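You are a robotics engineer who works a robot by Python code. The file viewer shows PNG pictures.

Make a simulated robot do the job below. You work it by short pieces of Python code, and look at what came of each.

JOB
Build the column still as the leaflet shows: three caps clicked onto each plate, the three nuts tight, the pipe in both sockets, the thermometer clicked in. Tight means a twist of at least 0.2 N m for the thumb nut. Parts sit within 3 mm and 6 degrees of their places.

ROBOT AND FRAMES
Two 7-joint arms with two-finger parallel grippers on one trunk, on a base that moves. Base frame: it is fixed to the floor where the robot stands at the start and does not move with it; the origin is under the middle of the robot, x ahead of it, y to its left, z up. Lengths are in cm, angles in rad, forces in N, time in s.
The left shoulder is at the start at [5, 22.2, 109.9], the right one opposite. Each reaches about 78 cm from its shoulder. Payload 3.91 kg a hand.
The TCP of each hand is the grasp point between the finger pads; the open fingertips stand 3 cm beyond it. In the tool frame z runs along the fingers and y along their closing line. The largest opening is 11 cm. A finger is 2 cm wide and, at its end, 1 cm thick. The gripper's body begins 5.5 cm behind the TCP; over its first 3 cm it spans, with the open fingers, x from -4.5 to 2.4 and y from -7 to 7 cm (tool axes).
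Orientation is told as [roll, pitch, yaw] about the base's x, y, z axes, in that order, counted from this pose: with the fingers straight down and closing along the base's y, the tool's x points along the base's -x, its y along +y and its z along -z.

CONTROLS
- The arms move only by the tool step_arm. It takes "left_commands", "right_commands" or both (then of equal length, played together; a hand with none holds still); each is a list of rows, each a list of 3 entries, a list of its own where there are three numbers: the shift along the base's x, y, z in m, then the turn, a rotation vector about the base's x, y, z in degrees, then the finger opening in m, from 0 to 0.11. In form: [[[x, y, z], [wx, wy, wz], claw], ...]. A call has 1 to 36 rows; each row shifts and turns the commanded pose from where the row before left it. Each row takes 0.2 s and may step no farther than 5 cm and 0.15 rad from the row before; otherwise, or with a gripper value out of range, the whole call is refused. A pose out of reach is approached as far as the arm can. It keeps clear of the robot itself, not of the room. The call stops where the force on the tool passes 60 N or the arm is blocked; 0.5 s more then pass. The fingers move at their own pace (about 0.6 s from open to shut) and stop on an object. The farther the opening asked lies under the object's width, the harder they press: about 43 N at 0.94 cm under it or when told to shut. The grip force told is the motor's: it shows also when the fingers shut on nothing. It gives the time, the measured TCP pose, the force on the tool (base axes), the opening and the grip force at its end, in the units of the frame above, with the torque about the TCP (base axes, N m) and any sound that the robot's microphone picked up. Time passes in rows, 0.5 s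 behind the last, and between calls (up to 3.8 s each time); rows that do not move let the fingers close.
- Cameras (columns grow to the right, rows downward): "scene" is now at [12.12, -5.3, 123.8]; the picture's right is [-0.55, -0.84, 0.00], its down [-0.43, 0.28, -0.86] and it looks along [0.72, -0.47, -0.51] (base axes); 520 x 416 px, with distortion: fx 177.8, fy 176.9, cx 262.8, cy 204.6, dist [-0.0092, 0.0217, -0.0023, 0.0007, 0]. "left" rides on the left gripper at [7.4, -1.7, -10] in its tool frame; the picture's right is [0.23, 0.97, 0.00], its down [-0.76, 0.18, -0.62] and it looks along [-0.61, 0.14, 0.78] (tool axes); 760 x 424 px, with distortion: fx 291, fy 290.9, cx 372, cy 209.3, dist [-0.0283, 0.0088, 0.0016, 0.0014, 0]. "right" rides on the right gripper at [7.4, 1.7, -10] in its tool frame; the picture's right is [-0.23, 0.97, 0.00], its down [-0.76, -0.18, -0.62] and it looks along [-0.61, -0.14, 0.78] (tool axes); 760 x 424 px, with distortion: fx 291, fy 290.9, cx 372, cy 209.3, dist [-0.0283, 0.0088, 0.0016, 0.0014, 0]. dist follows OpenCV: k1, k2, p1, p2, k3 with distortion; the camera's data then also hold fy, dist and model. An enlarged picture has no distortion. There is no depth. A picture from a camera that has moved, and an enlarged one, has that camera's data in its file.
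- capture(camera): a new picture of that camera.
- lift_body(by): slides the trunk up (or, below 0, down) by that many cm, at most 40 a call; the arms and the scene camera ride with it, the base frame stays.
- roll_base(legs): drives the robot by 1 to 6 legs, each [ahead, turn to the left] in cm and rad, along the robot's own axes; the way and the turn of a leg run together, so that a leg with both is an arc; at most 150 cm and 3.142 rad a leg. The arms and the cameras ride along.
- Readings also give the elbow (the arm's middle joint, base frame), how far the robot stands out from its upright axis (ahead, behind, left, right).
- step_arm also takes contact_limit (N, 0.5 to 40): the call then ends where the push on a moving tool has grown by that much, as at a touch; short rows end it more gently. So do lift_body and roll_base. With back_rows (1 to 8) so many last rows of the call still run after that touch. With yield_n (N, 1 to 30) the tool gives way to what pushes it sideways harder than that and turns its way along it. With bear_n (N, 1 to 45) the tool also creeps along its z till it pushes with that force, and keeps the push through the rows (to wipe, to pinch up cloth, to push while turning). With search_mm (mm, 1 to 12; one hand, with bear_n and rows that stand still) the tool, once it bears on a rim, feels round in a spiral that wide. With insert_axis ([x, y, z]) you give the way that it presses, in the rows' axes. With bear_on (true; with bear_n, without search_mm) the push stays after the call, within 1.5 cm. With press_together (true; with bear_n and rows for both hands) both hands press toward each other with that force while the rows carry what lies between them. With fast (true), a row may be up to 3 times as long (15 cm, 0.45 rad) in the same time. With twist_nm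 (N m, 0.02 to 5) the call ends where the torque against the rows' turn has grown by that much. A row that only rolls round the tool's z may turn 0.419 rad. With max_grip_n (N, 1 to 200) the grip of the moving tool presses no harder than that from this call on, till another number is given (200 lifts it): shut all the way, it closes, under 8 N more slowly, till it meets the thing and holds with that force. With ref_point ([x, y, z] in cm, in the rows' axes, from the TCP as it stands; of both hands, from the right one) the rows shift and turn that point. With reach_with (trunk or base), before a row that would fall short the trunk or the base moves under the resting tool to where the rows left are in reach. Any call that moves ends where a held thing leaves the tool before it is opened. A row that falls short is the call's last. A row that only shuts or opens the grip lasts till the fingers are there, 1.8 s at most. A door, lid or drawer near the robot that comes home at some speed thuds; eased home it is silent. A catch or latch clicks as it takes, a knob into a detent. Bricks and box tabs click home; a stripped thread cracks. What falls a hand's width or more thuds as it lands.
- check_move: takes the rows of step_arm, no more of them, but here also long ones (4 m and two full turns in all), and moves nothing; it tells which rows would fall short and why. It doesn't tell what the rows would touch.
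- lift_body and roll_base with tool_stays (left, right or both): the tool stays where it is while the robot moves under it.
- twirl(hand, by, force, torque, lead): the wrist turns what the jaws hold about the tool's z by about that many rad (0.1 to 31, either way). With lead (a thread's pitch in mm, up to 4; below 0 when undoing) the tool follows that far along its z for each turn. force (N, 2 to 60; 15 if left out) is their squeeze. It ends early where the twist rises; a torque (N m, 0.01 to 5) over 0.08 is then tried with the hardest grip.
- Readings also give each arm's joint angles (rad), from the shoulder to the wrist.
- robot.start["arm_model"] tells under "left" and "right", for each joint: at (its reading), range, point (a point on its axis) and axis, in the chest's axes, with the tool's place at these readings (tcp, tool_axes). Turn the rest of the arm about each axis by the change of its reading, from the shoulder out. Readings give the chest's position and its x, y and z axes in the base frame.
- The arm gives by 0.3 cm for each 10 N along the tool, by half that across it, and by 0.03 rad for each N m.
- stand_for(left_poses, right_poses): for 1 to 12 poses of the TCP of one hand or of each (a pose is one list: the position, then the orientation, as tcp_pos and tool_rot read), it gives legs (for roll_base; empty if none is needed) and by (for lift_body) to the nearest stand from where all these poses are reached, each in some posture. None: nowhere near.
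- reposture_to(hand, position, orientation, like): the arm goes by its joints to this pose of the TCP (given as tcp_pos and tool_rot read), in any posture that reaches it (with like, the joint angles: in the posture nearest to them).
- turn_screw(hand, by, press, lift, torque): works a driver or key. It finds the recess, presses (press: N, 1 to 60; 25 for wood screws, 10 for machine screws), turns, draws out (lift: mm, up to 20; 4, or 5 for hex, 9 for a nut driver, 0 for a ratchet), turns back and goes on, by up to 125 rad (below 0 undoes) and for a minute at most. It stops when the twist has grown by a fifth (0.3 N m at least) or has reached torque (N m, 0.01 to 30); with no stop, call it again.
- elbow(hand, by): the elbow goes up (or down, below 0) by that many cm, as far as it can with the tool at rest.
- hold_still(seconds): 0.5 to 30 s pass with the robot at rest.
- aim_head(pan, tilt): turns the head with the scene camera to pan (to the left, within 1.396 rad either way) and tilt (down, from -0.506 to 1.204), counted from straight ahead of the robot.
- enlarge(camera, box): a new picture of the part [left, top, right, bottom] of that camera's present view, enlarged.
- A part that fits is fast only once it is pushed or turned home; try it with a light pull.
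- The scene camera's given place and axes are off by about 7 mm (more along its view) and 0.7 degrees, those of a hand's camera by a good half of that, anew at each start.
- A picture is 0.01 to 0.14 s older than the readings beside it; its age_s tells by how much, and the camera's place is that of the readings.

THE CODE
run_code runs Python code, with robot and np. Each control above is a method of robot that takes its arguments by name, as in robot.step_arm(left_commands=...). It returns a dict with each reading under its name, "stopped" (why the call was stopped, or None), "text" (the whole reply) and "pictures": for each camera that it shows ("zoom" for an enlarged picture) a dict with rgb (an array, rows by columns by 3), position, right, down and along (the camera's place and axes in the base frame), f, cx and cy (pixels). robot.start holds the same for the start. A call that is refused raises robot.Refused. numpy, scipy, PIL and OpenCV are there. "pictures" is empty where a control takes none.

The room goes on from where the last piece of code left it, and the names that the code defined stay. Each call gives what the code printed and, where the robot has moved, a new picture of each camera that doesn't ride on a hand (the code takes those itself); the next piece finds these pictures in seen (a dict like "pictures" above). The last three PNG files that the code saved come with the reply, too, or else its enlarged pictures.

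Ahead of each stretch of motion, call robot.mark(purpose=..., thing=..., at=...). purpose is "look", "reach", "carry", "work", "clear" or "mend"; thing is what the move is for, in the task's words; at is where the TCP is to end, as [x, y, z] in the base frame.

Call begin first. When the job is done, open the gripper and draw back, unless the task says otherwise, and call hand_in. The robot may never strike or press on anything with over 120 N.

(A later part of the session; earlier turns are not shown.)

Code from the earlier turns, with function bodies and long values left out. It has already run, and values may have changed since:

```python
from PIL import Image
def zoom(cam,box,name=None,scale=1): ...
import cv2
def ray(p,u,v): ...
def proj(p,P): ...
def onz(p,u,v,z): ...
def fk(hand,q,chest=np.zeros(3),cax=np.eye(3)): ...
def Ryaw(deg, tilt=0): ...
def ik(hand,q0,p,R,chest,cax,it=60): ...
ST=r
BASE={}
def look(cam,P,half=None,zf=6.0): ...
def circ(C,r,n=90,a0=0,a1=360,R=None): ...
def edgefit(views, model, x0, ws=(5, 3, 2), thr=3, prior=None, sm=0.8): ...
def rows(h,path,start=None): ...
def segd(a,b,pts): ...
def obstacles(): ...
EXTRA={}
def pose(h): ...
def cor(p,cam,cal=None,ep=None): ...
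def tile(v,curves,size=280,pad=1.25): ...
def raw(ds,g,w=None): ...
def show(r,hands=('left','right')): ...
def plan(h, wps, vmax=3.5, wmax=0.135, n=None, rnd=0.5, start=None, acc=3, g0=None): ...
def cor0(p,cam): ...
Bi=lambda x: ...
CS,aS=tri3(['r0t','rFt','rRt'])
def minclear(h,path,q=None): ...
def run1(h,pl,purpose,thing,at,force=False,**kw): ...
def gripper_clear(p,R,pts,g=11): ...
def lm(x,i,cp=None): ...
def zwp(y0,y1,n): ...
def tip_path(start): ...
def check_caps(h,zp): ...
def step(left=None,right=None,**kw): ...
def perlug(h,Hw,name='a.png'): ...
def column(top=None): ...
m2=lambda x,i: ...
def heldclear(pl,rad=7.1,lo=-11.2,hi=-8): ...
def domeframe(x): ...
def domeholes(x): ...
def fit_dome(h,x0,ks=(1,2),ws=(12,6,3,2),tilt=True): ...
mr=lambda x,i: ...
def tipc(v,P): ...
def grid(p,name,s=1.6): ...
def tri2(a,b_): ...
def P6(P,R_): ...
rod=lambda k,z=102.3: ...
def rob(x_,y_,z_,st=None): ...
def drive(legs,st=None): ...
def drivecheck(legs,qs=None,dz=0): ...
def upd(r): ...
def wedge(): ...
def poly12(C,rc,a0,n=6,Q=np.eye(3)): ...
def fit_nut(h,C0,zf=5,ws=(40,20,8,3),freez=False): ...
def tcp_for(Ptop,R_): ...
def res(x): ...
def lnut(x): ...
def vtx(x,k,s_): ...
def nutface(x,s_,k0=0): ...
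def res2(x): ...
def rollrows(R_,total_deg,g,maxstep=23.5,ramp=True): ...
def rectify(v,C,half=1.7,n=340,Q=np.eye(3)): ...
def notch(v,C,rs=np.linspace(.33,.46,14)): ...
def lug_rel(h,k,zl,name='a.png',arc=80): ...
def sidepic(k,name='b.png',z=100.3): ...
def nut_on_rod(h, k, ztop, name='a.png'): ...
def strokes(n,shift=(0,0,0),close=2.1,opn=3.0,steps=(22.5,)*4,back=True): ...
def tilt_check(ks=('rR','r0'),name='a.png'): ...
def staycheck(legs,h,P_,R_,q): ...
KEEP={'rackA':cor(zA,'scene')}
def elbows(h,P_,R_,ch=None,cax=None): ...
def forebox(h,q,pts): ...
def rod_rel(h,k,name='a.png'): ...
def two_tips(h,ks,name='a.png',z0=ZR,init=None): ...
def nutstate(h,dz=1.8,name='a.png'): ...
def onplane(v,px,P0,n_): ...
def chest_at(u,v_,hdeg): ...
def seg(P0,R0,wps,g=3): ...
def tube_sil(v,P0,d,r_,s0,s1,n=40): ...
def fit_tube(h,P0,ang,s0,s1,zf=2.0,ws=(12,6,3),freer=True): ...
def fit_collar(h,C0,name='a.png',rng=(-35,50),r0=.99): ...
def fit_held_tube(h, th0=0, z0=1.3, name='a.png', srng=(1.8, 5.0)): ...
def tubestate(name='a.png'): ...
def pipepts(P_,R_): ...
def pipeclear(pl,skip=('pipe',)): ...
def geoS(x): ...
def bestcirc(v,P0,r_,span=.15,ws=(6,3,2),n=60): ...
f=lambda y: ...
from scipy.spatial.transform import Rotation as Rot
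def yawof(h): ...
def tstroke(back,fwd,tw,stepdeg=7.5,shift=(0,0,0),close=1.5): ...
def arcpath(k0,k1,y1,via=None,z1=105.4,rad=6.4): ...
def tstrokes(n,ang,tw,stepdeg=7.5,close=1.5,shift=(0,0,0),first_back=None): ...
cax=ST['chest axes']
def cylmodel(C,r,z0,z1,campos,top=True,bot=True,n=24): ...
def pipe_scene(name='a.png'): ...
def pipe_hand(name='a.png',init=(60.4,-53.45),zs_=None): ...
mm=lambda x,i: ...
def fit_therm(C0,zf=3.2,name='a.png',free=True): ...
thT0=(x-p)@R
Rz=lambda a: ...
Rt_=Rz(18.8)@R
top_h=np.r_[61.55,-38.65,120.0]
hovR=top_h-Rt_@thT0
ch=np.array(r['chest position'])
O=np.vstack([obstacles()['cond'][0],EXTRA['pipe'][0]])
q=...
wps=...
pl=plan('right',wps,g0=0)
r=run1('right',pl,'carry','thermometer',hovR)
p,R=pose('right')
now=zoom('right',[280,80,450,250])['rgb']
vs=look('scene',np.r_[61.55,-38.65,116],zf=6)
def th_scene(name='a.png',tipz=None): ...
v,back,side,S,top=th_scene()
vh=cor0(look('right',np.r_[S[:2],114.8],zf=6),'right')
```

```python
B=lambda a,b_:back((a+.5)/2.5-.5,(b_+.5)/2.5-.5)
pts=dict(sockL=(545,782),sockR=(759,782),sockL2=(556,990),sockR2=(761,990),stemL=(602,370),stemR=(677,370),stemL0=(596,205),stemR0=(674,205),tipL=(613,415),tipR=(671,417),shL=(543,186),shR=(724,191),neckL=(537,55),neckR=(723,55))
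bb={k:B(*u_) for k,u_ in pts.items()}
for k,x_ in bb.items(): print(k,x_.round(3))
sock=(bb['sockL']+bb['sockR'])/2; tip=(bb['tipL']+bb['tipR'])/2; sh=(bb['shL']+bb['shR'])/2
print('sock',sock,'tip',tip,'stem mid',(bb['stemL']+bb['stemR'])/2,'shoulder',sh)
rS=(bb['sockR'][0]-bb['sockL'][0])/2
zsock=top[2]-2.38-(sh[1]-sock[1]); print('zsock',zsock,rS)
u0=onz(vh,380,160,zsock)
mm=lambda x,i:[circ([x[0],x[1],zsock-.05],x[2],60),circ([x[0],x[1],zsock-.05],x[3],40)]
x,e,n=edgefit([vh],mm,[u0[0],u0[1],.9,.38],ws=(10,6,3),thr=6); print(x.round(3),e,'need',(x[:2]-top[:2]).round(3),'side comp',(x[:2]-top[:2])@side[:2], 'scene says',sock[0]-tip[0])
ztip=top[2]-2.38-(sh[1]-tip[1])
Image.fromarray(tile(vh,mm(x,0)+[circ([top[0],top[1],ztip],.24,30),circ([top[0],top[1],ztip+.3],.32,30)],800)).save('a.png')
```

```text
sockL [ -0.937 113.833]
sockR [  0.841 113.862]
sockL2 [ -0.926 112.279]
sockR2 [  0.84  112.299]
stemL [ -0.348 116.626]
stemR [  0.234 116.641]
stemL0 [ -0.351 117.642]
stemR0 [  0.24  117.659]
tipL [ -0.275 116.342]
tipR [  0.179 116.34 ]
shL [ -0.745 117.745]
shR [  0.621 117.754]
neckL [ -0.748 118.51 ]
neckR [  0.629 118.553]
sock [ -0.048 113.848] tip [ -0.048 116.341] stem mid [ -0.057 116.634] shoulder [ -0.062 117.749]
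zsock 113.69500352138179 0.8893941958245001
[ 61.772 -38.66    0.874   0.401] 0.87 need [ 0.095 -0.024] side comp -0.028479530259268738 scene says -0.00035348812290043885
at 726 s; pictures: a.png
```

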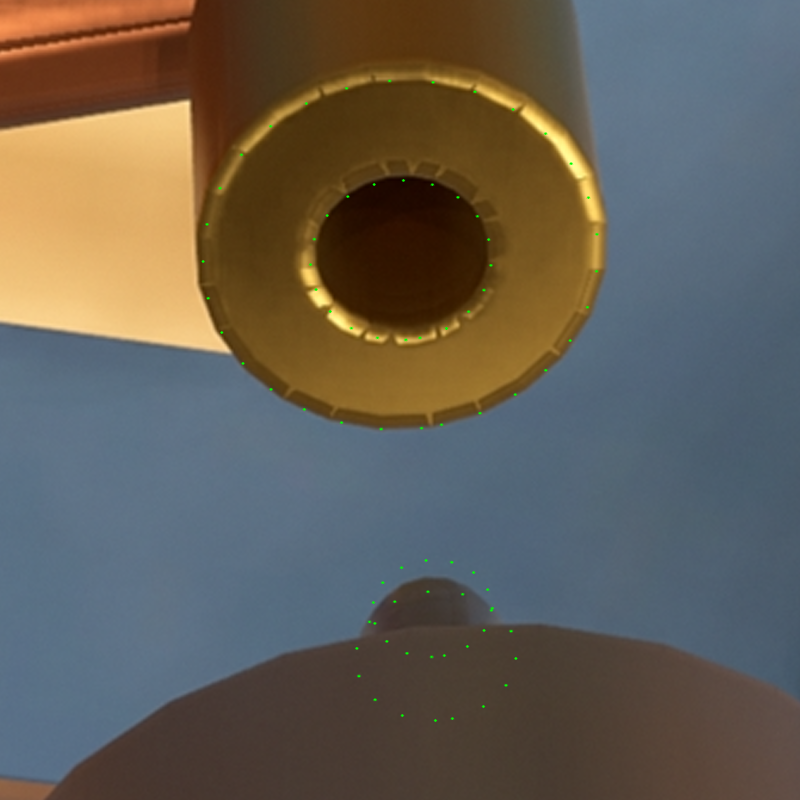

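```python
robot.mark(purpose='carry',thing='thermometer',at=[61.28,-38.65,117.05])
ds=[(0.01,-0.01,-0.5),(0.01,-0.01,-0.7),(0,0,-0.6),(0,0,-0.4)]+[(0,0,-0.25)]*7
r=step(right=raw(ds,0),contact_limit=5); show(r,('right',)); p,R=pose('right'); print(p)
now=zoom('right',[280,80,450,250])['rgb']; Image.fromarray(np.hstack([KEEP['therm_ref'],now])).save('b.png')
vs=look('scene',np.r_[61.55,-38.65,114.2],zf=6); Image.fromarray(cv2.resize(vs['rgb'],None,fx=2.5,fy=2.5,interpolation=cv2.INTER_CUBIC)).save('c.png')
```

```text
right tcp [61.3, -38.74, 118.36] rot [  0.   -14.78   1.32] F [0.2, -0.2, -0.7] T [0.03, 0.02, 0.02] gap 3.6 gf 43.0 
   q [2.534, 0.564, -1.628, 1.525, -0.939, 1.862, -2.276] elbow [41.05, -58.7, 122.9]
['time_s: 728.0', "stopped in row 7 (right hand): the force on the tool changed by as much as was asked; the commanded pose now lies on the row's line, as far along as the tool got"] chest z 101.33
[ 61.386 -38.806 118.488]
at 728 s; pictures: scene, b.png, c.png
```

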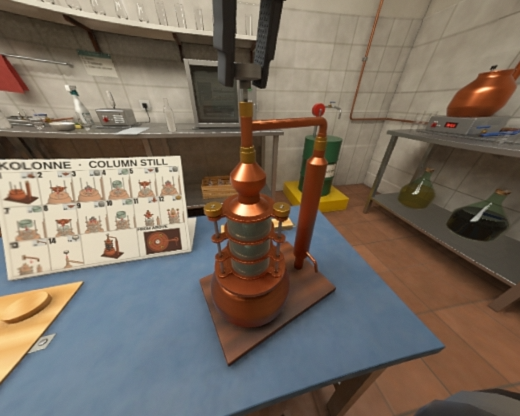

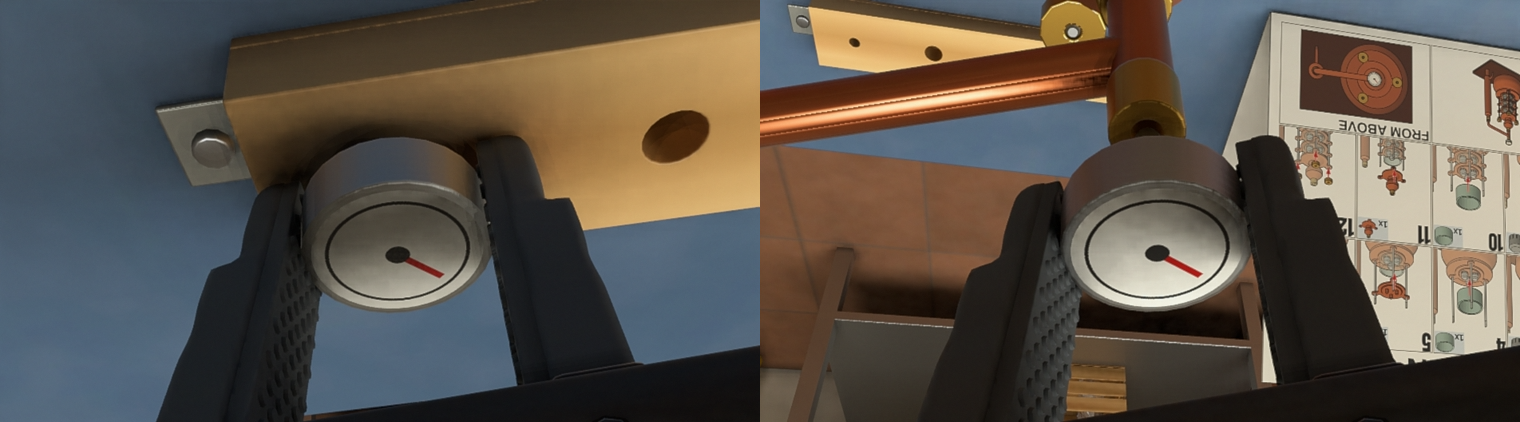

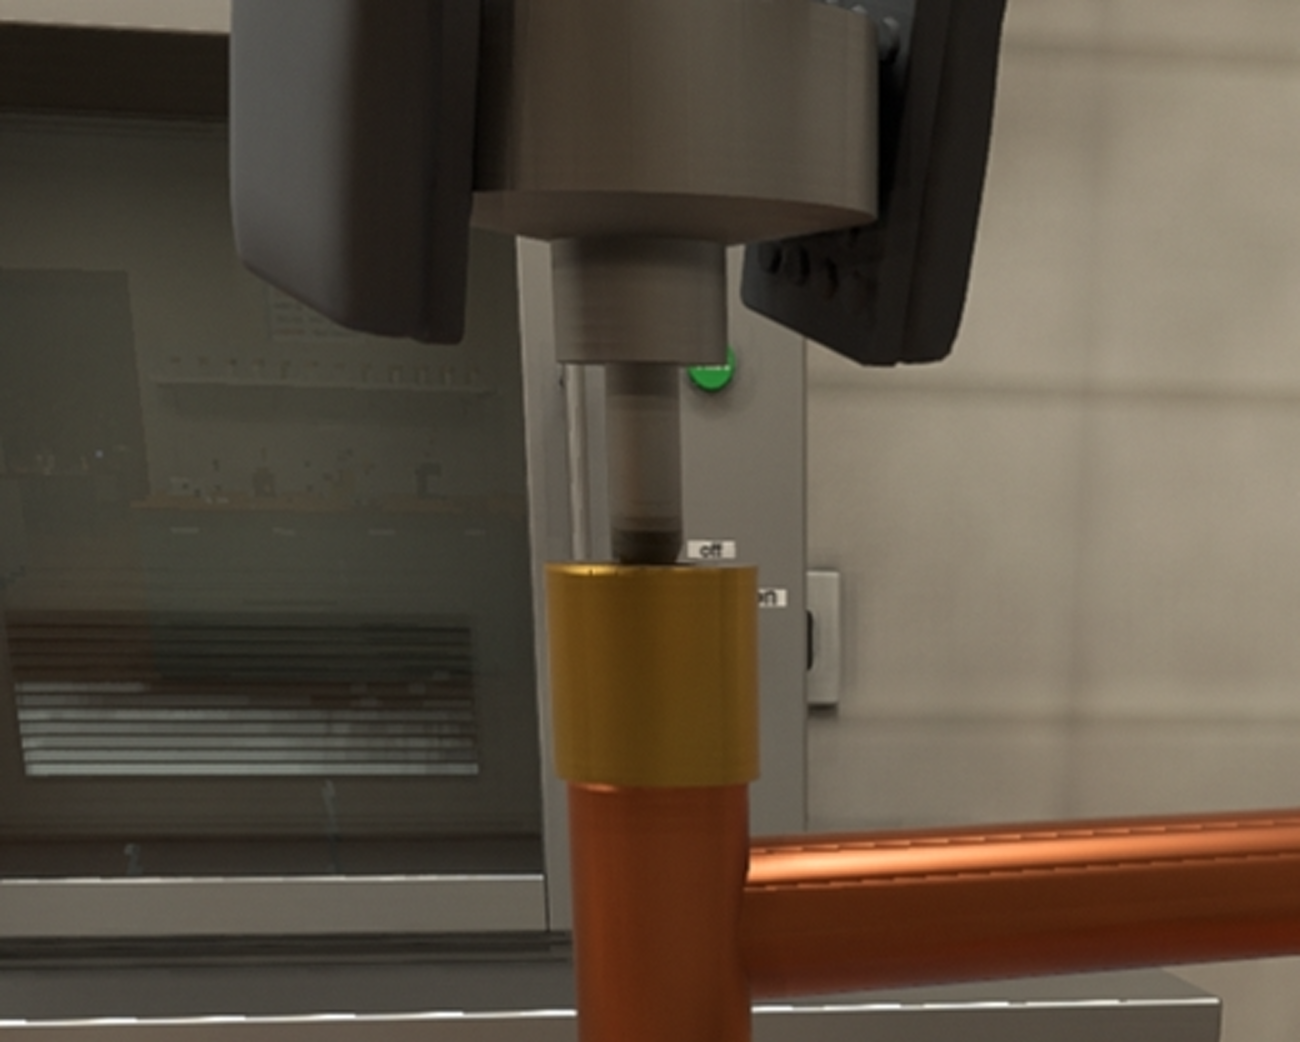

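```python
top=p+R@thT0
vh=cor0(look('right',np.r_[61.75,-38.7,113.8],zf=6),'right'); 
zs2=top[2]-3.67
u0=proj(vh,np.r_[61.77,-38.7,zs2])[0]
aa=np.radians(np.linspace(95,255,50))
mm=lambda x,i:[np.r_[x[0],x[1],zs2]+.84*np.c_[np.cos(aa),np.sin(aa),0*aa],np.r_[x[0],x[1],zs2-.05]+.39*np.c_[np.cos(aa),np.sin(aa),0*aa]]
x,e,n=edgefit([vh],mm,[61.72,-38.72],ws=(12,6,3),thr=4); print(x.round(3),e,'top',top.round(3),'need',(x-top[:2]).round(3))
t1=tile(vh,mm(x,0)+[circ([top[0],top[1],zs2],.225,30)],750,pad=1.3)
c0=proj(vh,np.r_[x,zs2])[0].astype(int); crop=vh['rgb'][max(c0[1]-120,0):c0[1]+120,c0[0]-120:c0[0]+120]
t2=cv2.resize(np.clip((crop/255.)**.55*255,0,255).astype(np.uint8),(750,750),interpolation=cv2.INTER_CUBIC)
Image.fromarray(np.hstack([t1,t2])).save('a.png')
```

```text
[ 61.728 -38.831] 0.63 top [ 61.767 -38.823 117.523] need [-0.039 -0.008]
at 728 s; pictures: a.png
```

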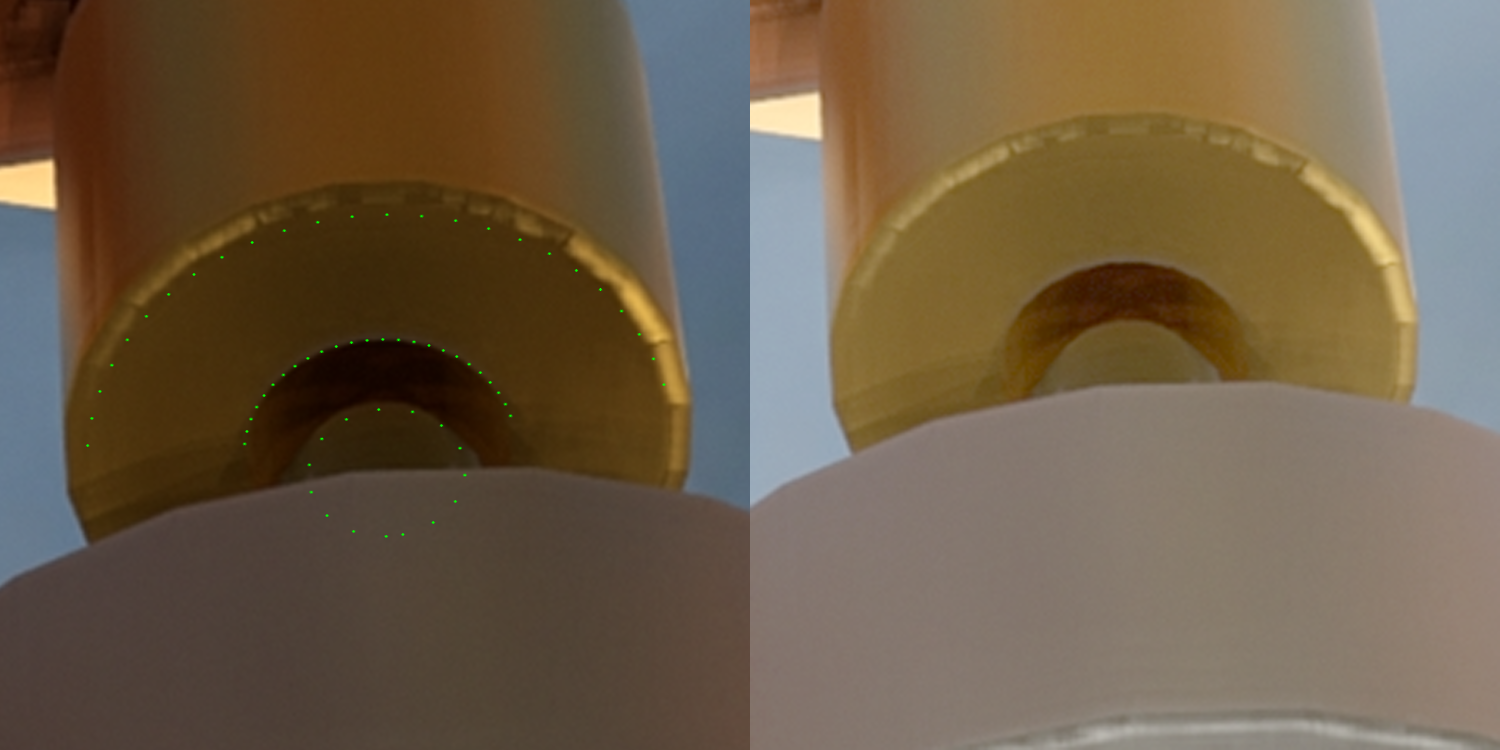

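```python
ds=[(-0.07,-0.015,0.03),(0,0,0)]+[(0,0,-0.15)]*2+[(0,0,-0.25)]*5
r=step(right=raw(ds,0),contact_limit=6); show(r,('right',)); p,R=pose('right'); print(p)
now=zoom('right',[280,80,450,250])['rgb']; Image.fromarray(np.hstack([KEEP['therm_ref'],now])).save('b.png')
vs=look('scene',np.r_[61.55,-38.65,114.2],zf=6); Image.fromarray(cv2.resize(vs['rgb'],None,fx=2.5,fy=2.5,interpolation=cv2.INTER_CUBIC)).save('c.png')
```

```text
right tcp [61.32, -38.72, 117.42] rot [  0.11 -15.07   1.15] F [0.5, 0.0, -1.3] T [0.01, 0.02, -0.02] gap 3.6 gf 42.6 
   q [2.524, 0.583, -1.623, 1.573, -0.948, 1.84, -2.253] elbow [40.94, -59.61, 122.4]
['time_s: 730.2', "stopped in row 9 (right hand): the force on the tool changed by as much as was asked; the commanded pose now lies on the row's line, as far along as the tool got"] chest z 101.32
[ 61.223 -38.684 117.615]
at 730 s; pictures: scene, b.png, c.png
```

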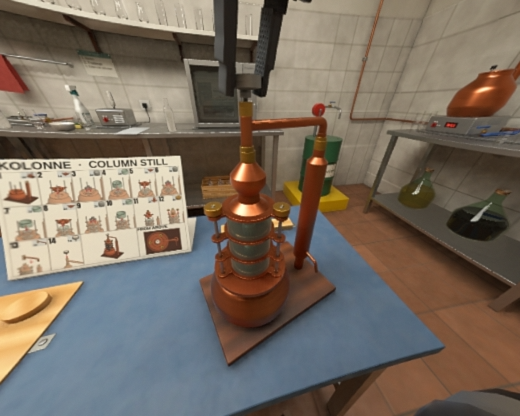

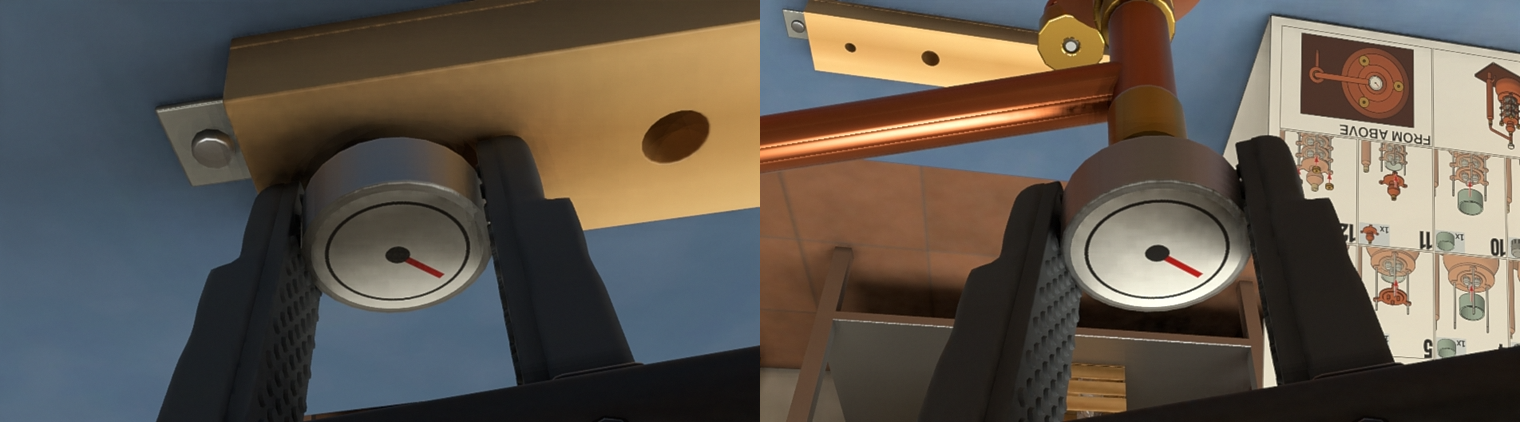

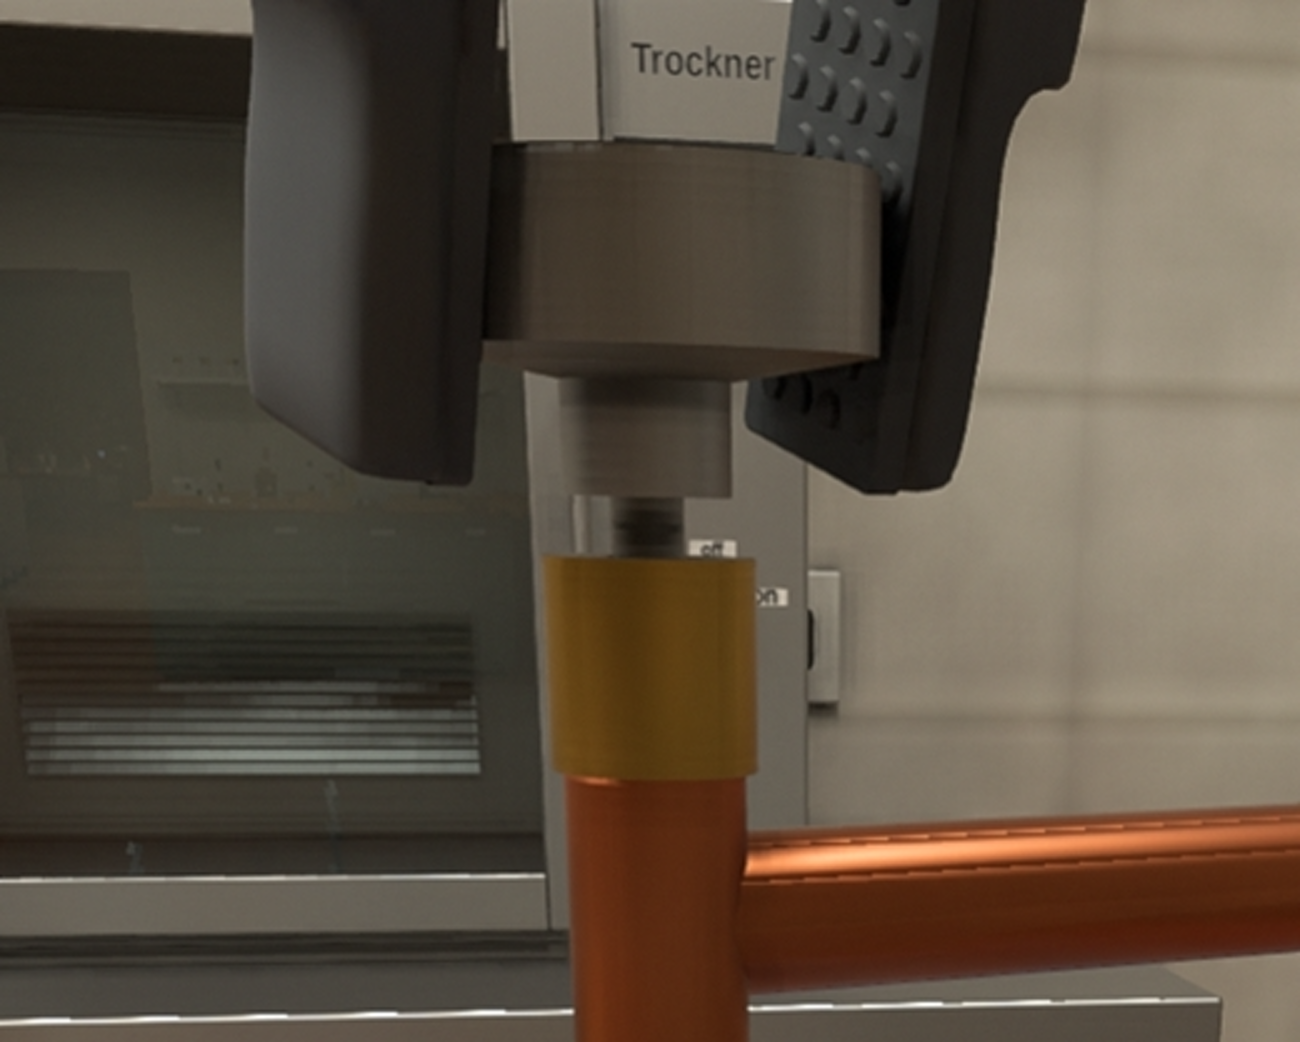

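```python
robot.mark(purpose='work',thing='thermometer',at=[61.25,-38.7,117.05])
r=step(right=raw([(0,0,-0.12)]*10,0),contact_limit=22); show(r,('right',)); p,R=pose('right'); print(p)
now=zoom('right',[280,80,450,250])['rgb']; Image.fromarray(np.hstack([KEEP['therm_ref'],now])).save('b.png')
vs=look('scene',np.r_[61.55,-38.65,114.2],zf=6); Image.fromarray(cv2.resize(vs['rgb'],None,fx=2.5,fy=2.5,interpolation=cv2.INTER_CUBIC)).save('c.png')
```

```text
right tcp [61.05, -38.67, 117.03] rot [  0.11 -15.76   1.03] F [1.8, -1.1, 12.8] T [-0.06, -0.09, -0.02] gap 3.6 gf 42.3 
   q [2.515, 0.599, -1.62, 1.604, -0.958, 1.822, -2.241] elbow [40.61, -59.56, 122.41]
['time_s: 732.5', 'heard: snap'] chest z 101.34
[ 61.15  -38.599 117.044]
at 732 s; pictures: scene, b.png, c.png
```

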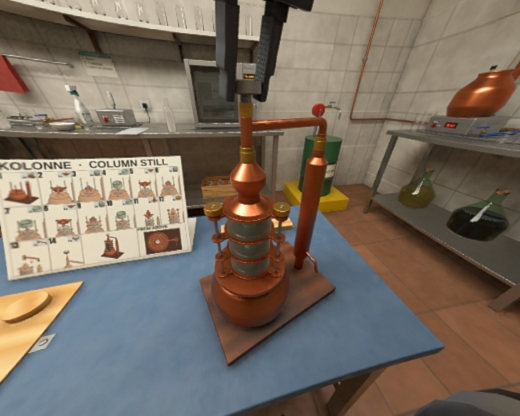

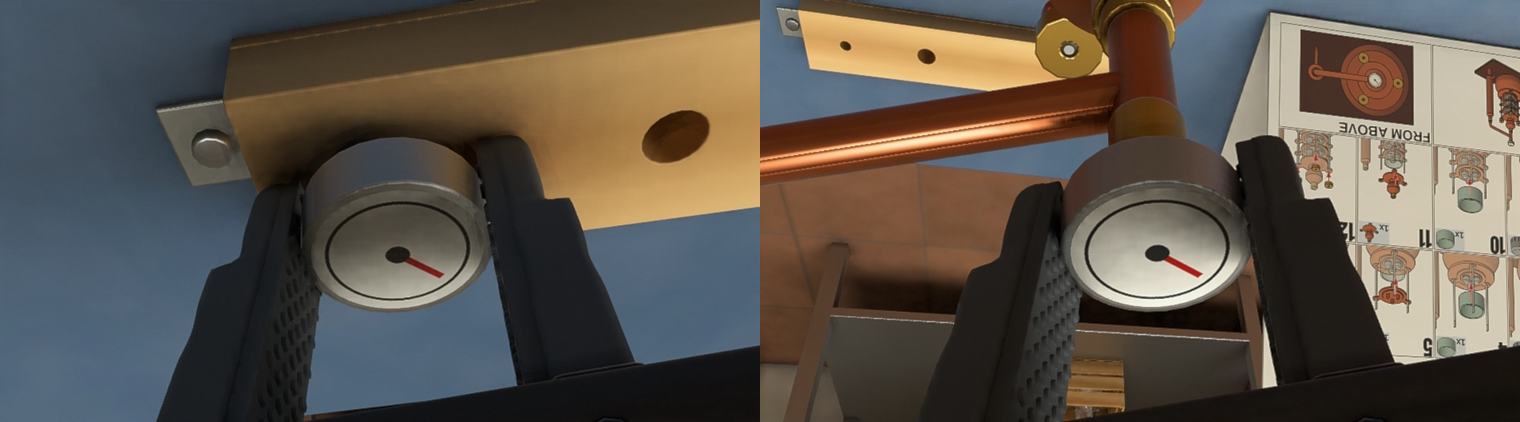

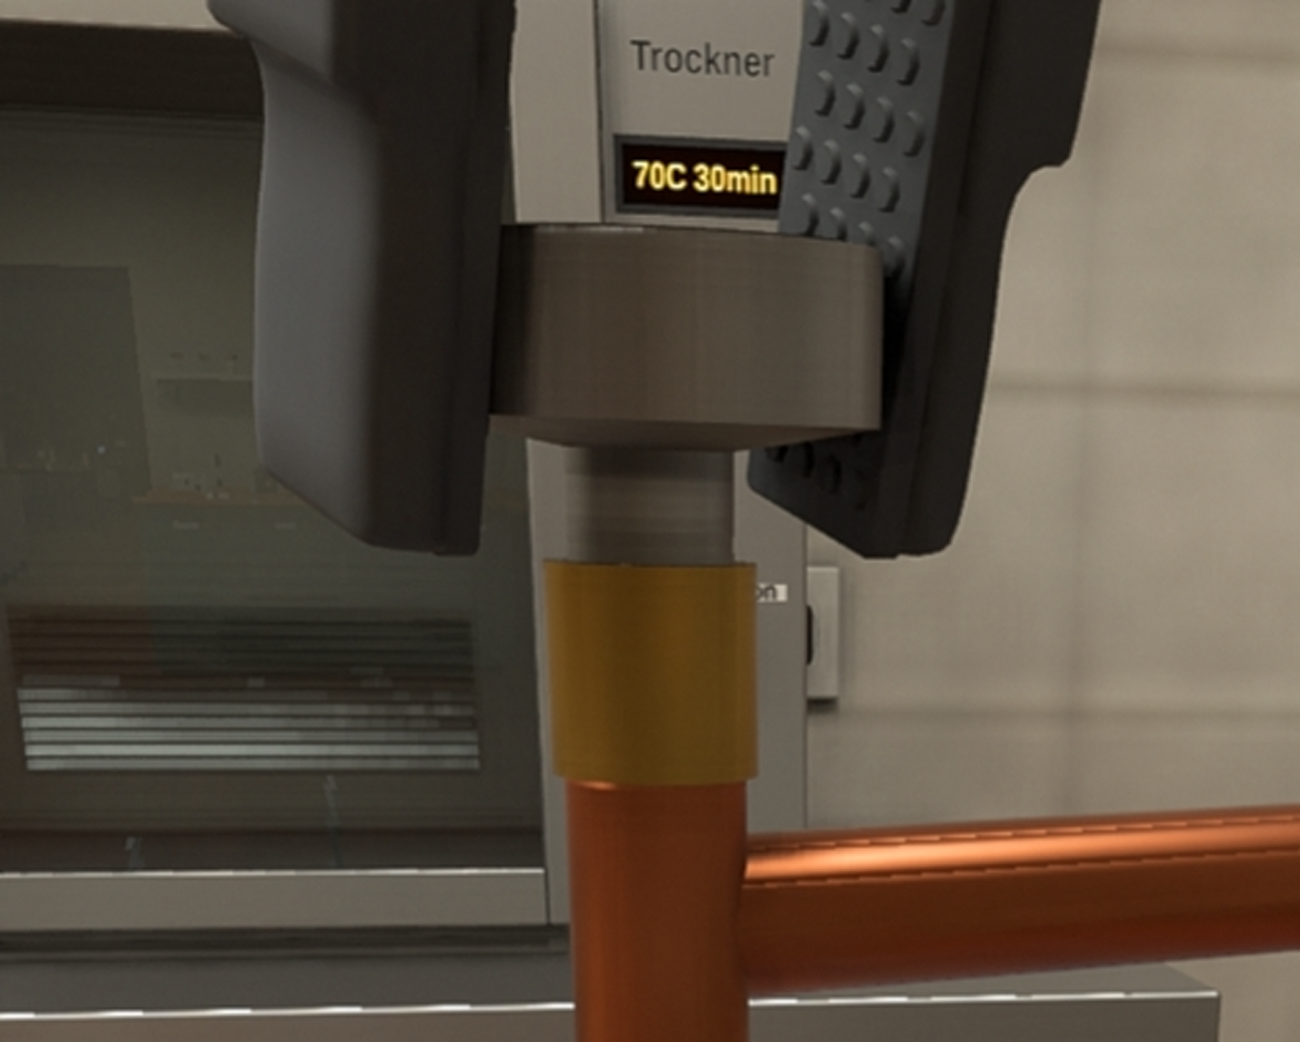

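```python
ST.update({k:v_ for k,v_ in r.items() if k in ST})
top=p+R@thT0; EXTRA['thermo']=(np.vstack([circ(top-[0,0,dz],1.7,24) for dz in (0.2,1.1)]),0.2)
end=np.array([57,-68,114.])
wps=[(p+[-0.3,0,5.2],Rt_,5.6,1.8),(np.array([60.5,-52,121.5]),Ryaw(350,-13),5.6,3.5),(end,Ryaw(330,-10),5.6,3.5)]
pl=plan('right',wps,g0=5.6); minclear('right',pl)
rw=[[[0,0,0.003],[0,0,0],0.0],[[0,0,0],[0,0,0],0.056]]+rows('right',pl); t=robot.check_move(right_commands=rw)['text']; print(len(rw),t)
for P_,R_,g in pl[:8]: print(P_.round(1),{k:round(float(v_)-.2,1) for k,v_ in gripper_clear(P_,R_,EXTRA['thermo'][0],g*100).items()})
```

```text
right 15 {('pipe', 'fing'): (1.8, 0), ('thermo', 'fing'): (0.9, 1)} q [ 2.842  1.041 -2.244  1.418 -1.186  1.987 -2.54 ] elbow [ 30.192 -67.779 116.653]
17 every row is in reach
[ 61.1 -38.6 117.3] {'body': 6.4, 'fing': 0.9, 'ring': 11.2, 'bump': 6.5}
[ 61.1 -38.6 118.2] {'body': 7.2, 'fing': 0.9, 'ring': 12.0, 'bump': 7.4}
[ 61.  -38.6 119.7] {'body': 8.7, 'fing': 1.1, 'ring': 13.5, 'bump': 8.9}
[ 60.9 -39.2 121.1] {'body': 10.1, 'fing': 2.0, 'ring': 14.9, 'bump': 10.4}
[ 60.8 -41.1 121.9] {'body': 10.9, 'fing': 2.6, 'ring': 15.7, 'bump': 11.1}
[ 60.7 -44.  121.9] {'body': 10.9, 'fing': 2.7, 'ring': 15.8, 'bump': 11.5}
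[ 60.6 -47.5 121.7] {'body': 10.8, 'fing': 4.1, 'ring': 16.1, 'bump': 12.3}
[ 60.4 -50.9 121.3] {'body': 11.1, 'fing': 6.9, 'ring': 16.7, 'bump': 13.7}
at 732 s; pictures: scene
```

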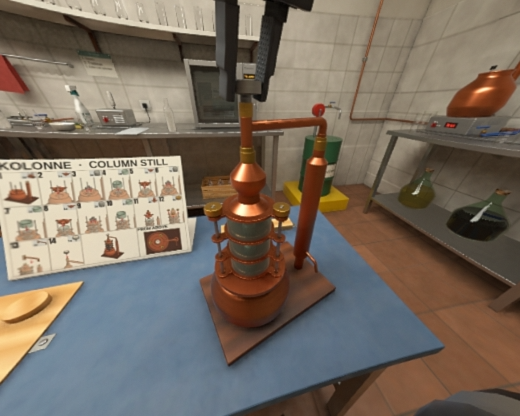

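```python
end=np.array([58,-69,112.])
robot.mark(purpose='clear',thing='thermometer',at=[float(a) for a in end])
rw=[[[0,0,0.0045],[0,0,0],0.0],[[0,0,0],[0,0,0],0.056]]+raw([(0,0,.6),(-.1,0,1.5),(-.1,0,1.8),(-.1,0,1.3)],5.6)
r=step(right=rw); show(r,('right',)); p,R=pose('right'); print(p)
v=cor0(look('right',top,zf=2.6),'right'); Image.fromarray(cv2.resize(v['rgb'],None,fx=2,fy=2,interpolation=cv2.INTER_CUBIC)).save('a.png')
im=v['rgb'].astype(int); m=(im[...,0]>140)&(im[...,1]<45)&(im[...,2]<45); yy,xx=np.nonzero(m); Pn=np.array([onz(v,a,b_,top[2]) for a,b_ in zip(xx,yy)]); Pn=Pn[np.linalg.norm(Pn-top,axis=1)<1.5]
w_,V_=np.linalg.eigh(np.cov(Pn[:,:2].T)); ax=V_[:,1]*np.sign(V_[:,1]@(Pn.mean(0)-top)[:2]); print('needle from pipe',np.degrees(np.arctan2(ax[1],ax[0]))+94.05)
vs=look('scene',np.r_[61.2,-45,111],zf=3.4); Image.fromarray(cv2.resize(vs['rgb'],None,fx=2.5,fy=2.5,interpolation=cv2.INTER_CUBIC)).save('c.png')
```

```text
right tcp [60.9, -38.64, 121.99] rot [  0.06 -15.01   1.15] F [-0.7, 0.4, -0.3] T [0.0, 0.03, -0.01] gap 5.61 gf 0.0 
   q [2.555, 0.508, -1.58, 1.386, -0.941, 1.957, -2.309] elbow [41.07, -57.44, 124.09]
['time_s: 734.2'] chest z 101.33
[ 60.814 -38.652 122.08 ]
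needle from pipe 132.94360145248768
at 734 s; pictures: scene, a.png, c.png
```

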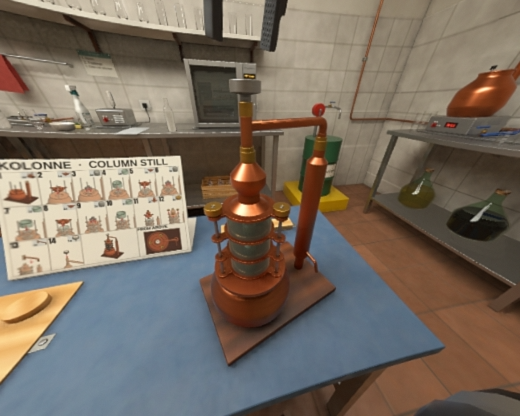

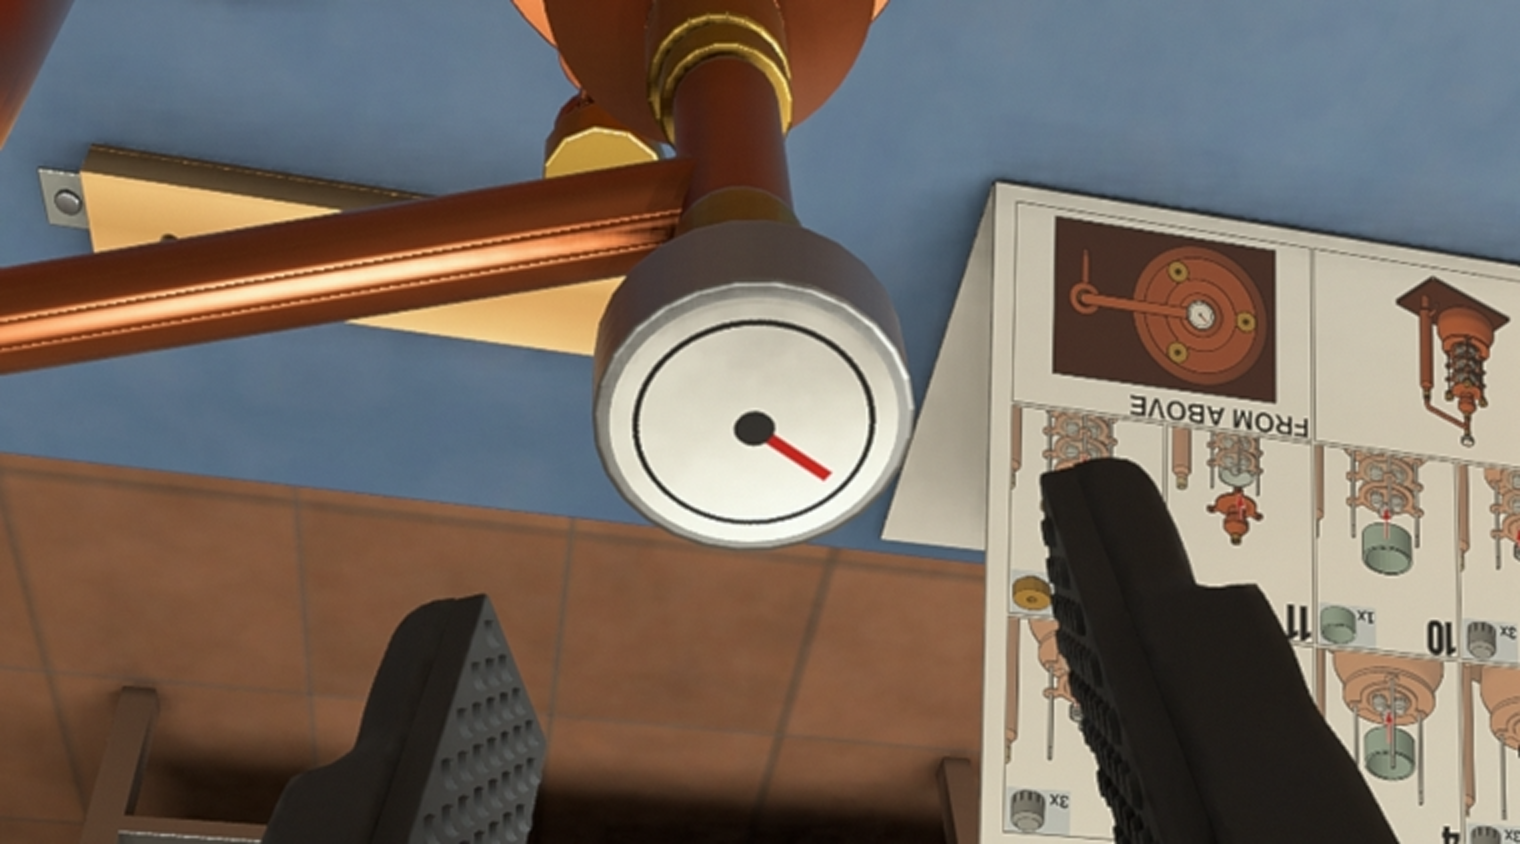

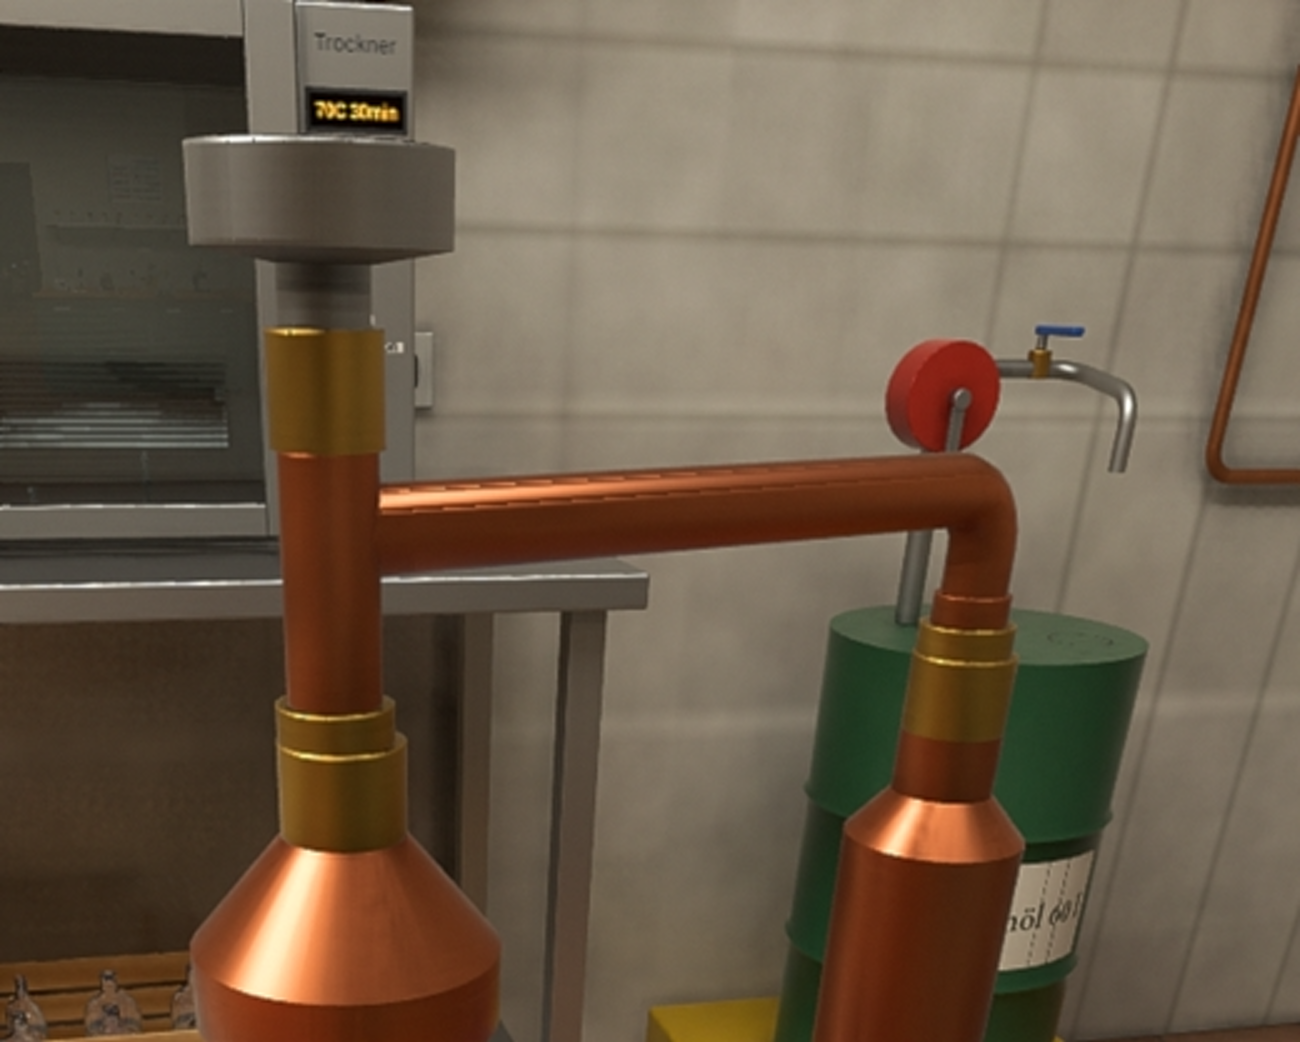

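```python
ST.update({k:v_ for k,v_ in r.items() if k in ST})
wps=[(np.array([60.3,-52,121.5]),Ryaw(350,-13),5.6,3.5),(end,Ryaw(330,-10),5.6,3.5)]
pl=plan('right',wps,g0=5.6)
r=run1('right',pl,'clear','thermometer',end)
vs=look('scene',np.r_[61.4,-41,96],zf=1.7); Image.fromarray(cv2.resize(vs['rgb'],None,fx=2.5,fy=2.5,interpolation=cv2.INTER_CUBIC)).save('a.png')
vs=look('scene',np.r_[CS[:2],93],zf=4.0); Image.fromarray(np.clip((cv2.resize(vs['rgb'],None,fx=2.5,fy=2.5,interpolation=cv2.INTER_CUBIC)/255.)**.7*255,0,255).astype(np.uint8)).save('b.png')
Image.fromarray(np.vstack([BASE['left']['rgb'],BASE['right']['rgb']])).save('c.png')
```

```text
right 13 {('pipe', 'fing'): (2.8, 7), ('thermo', 'fing'): (2.6, 2)} q [ 2.734  1.093 -2.14   1.432 -1.259  1.984 -2.539] elbow [ 31.067 -68.742 114.839]
every row is in reach
right tcp [58.0, -69.11, 112.02] rot [  0.   -10.03 -30.14] F [0.5, -0.1, 0.6] T [0.0, 0.01, -0.02] gap 5.61 gf 0.0 
   q [2.684, 1.108, -2.068, 1.429, -1.286, 2.007, -2.532] elbow [31.32, -69.15, 114.39]
['time_s: 737.2'] chest z 101.31
at 737 s; pictures: scene, a.png, b.png, c.png
```

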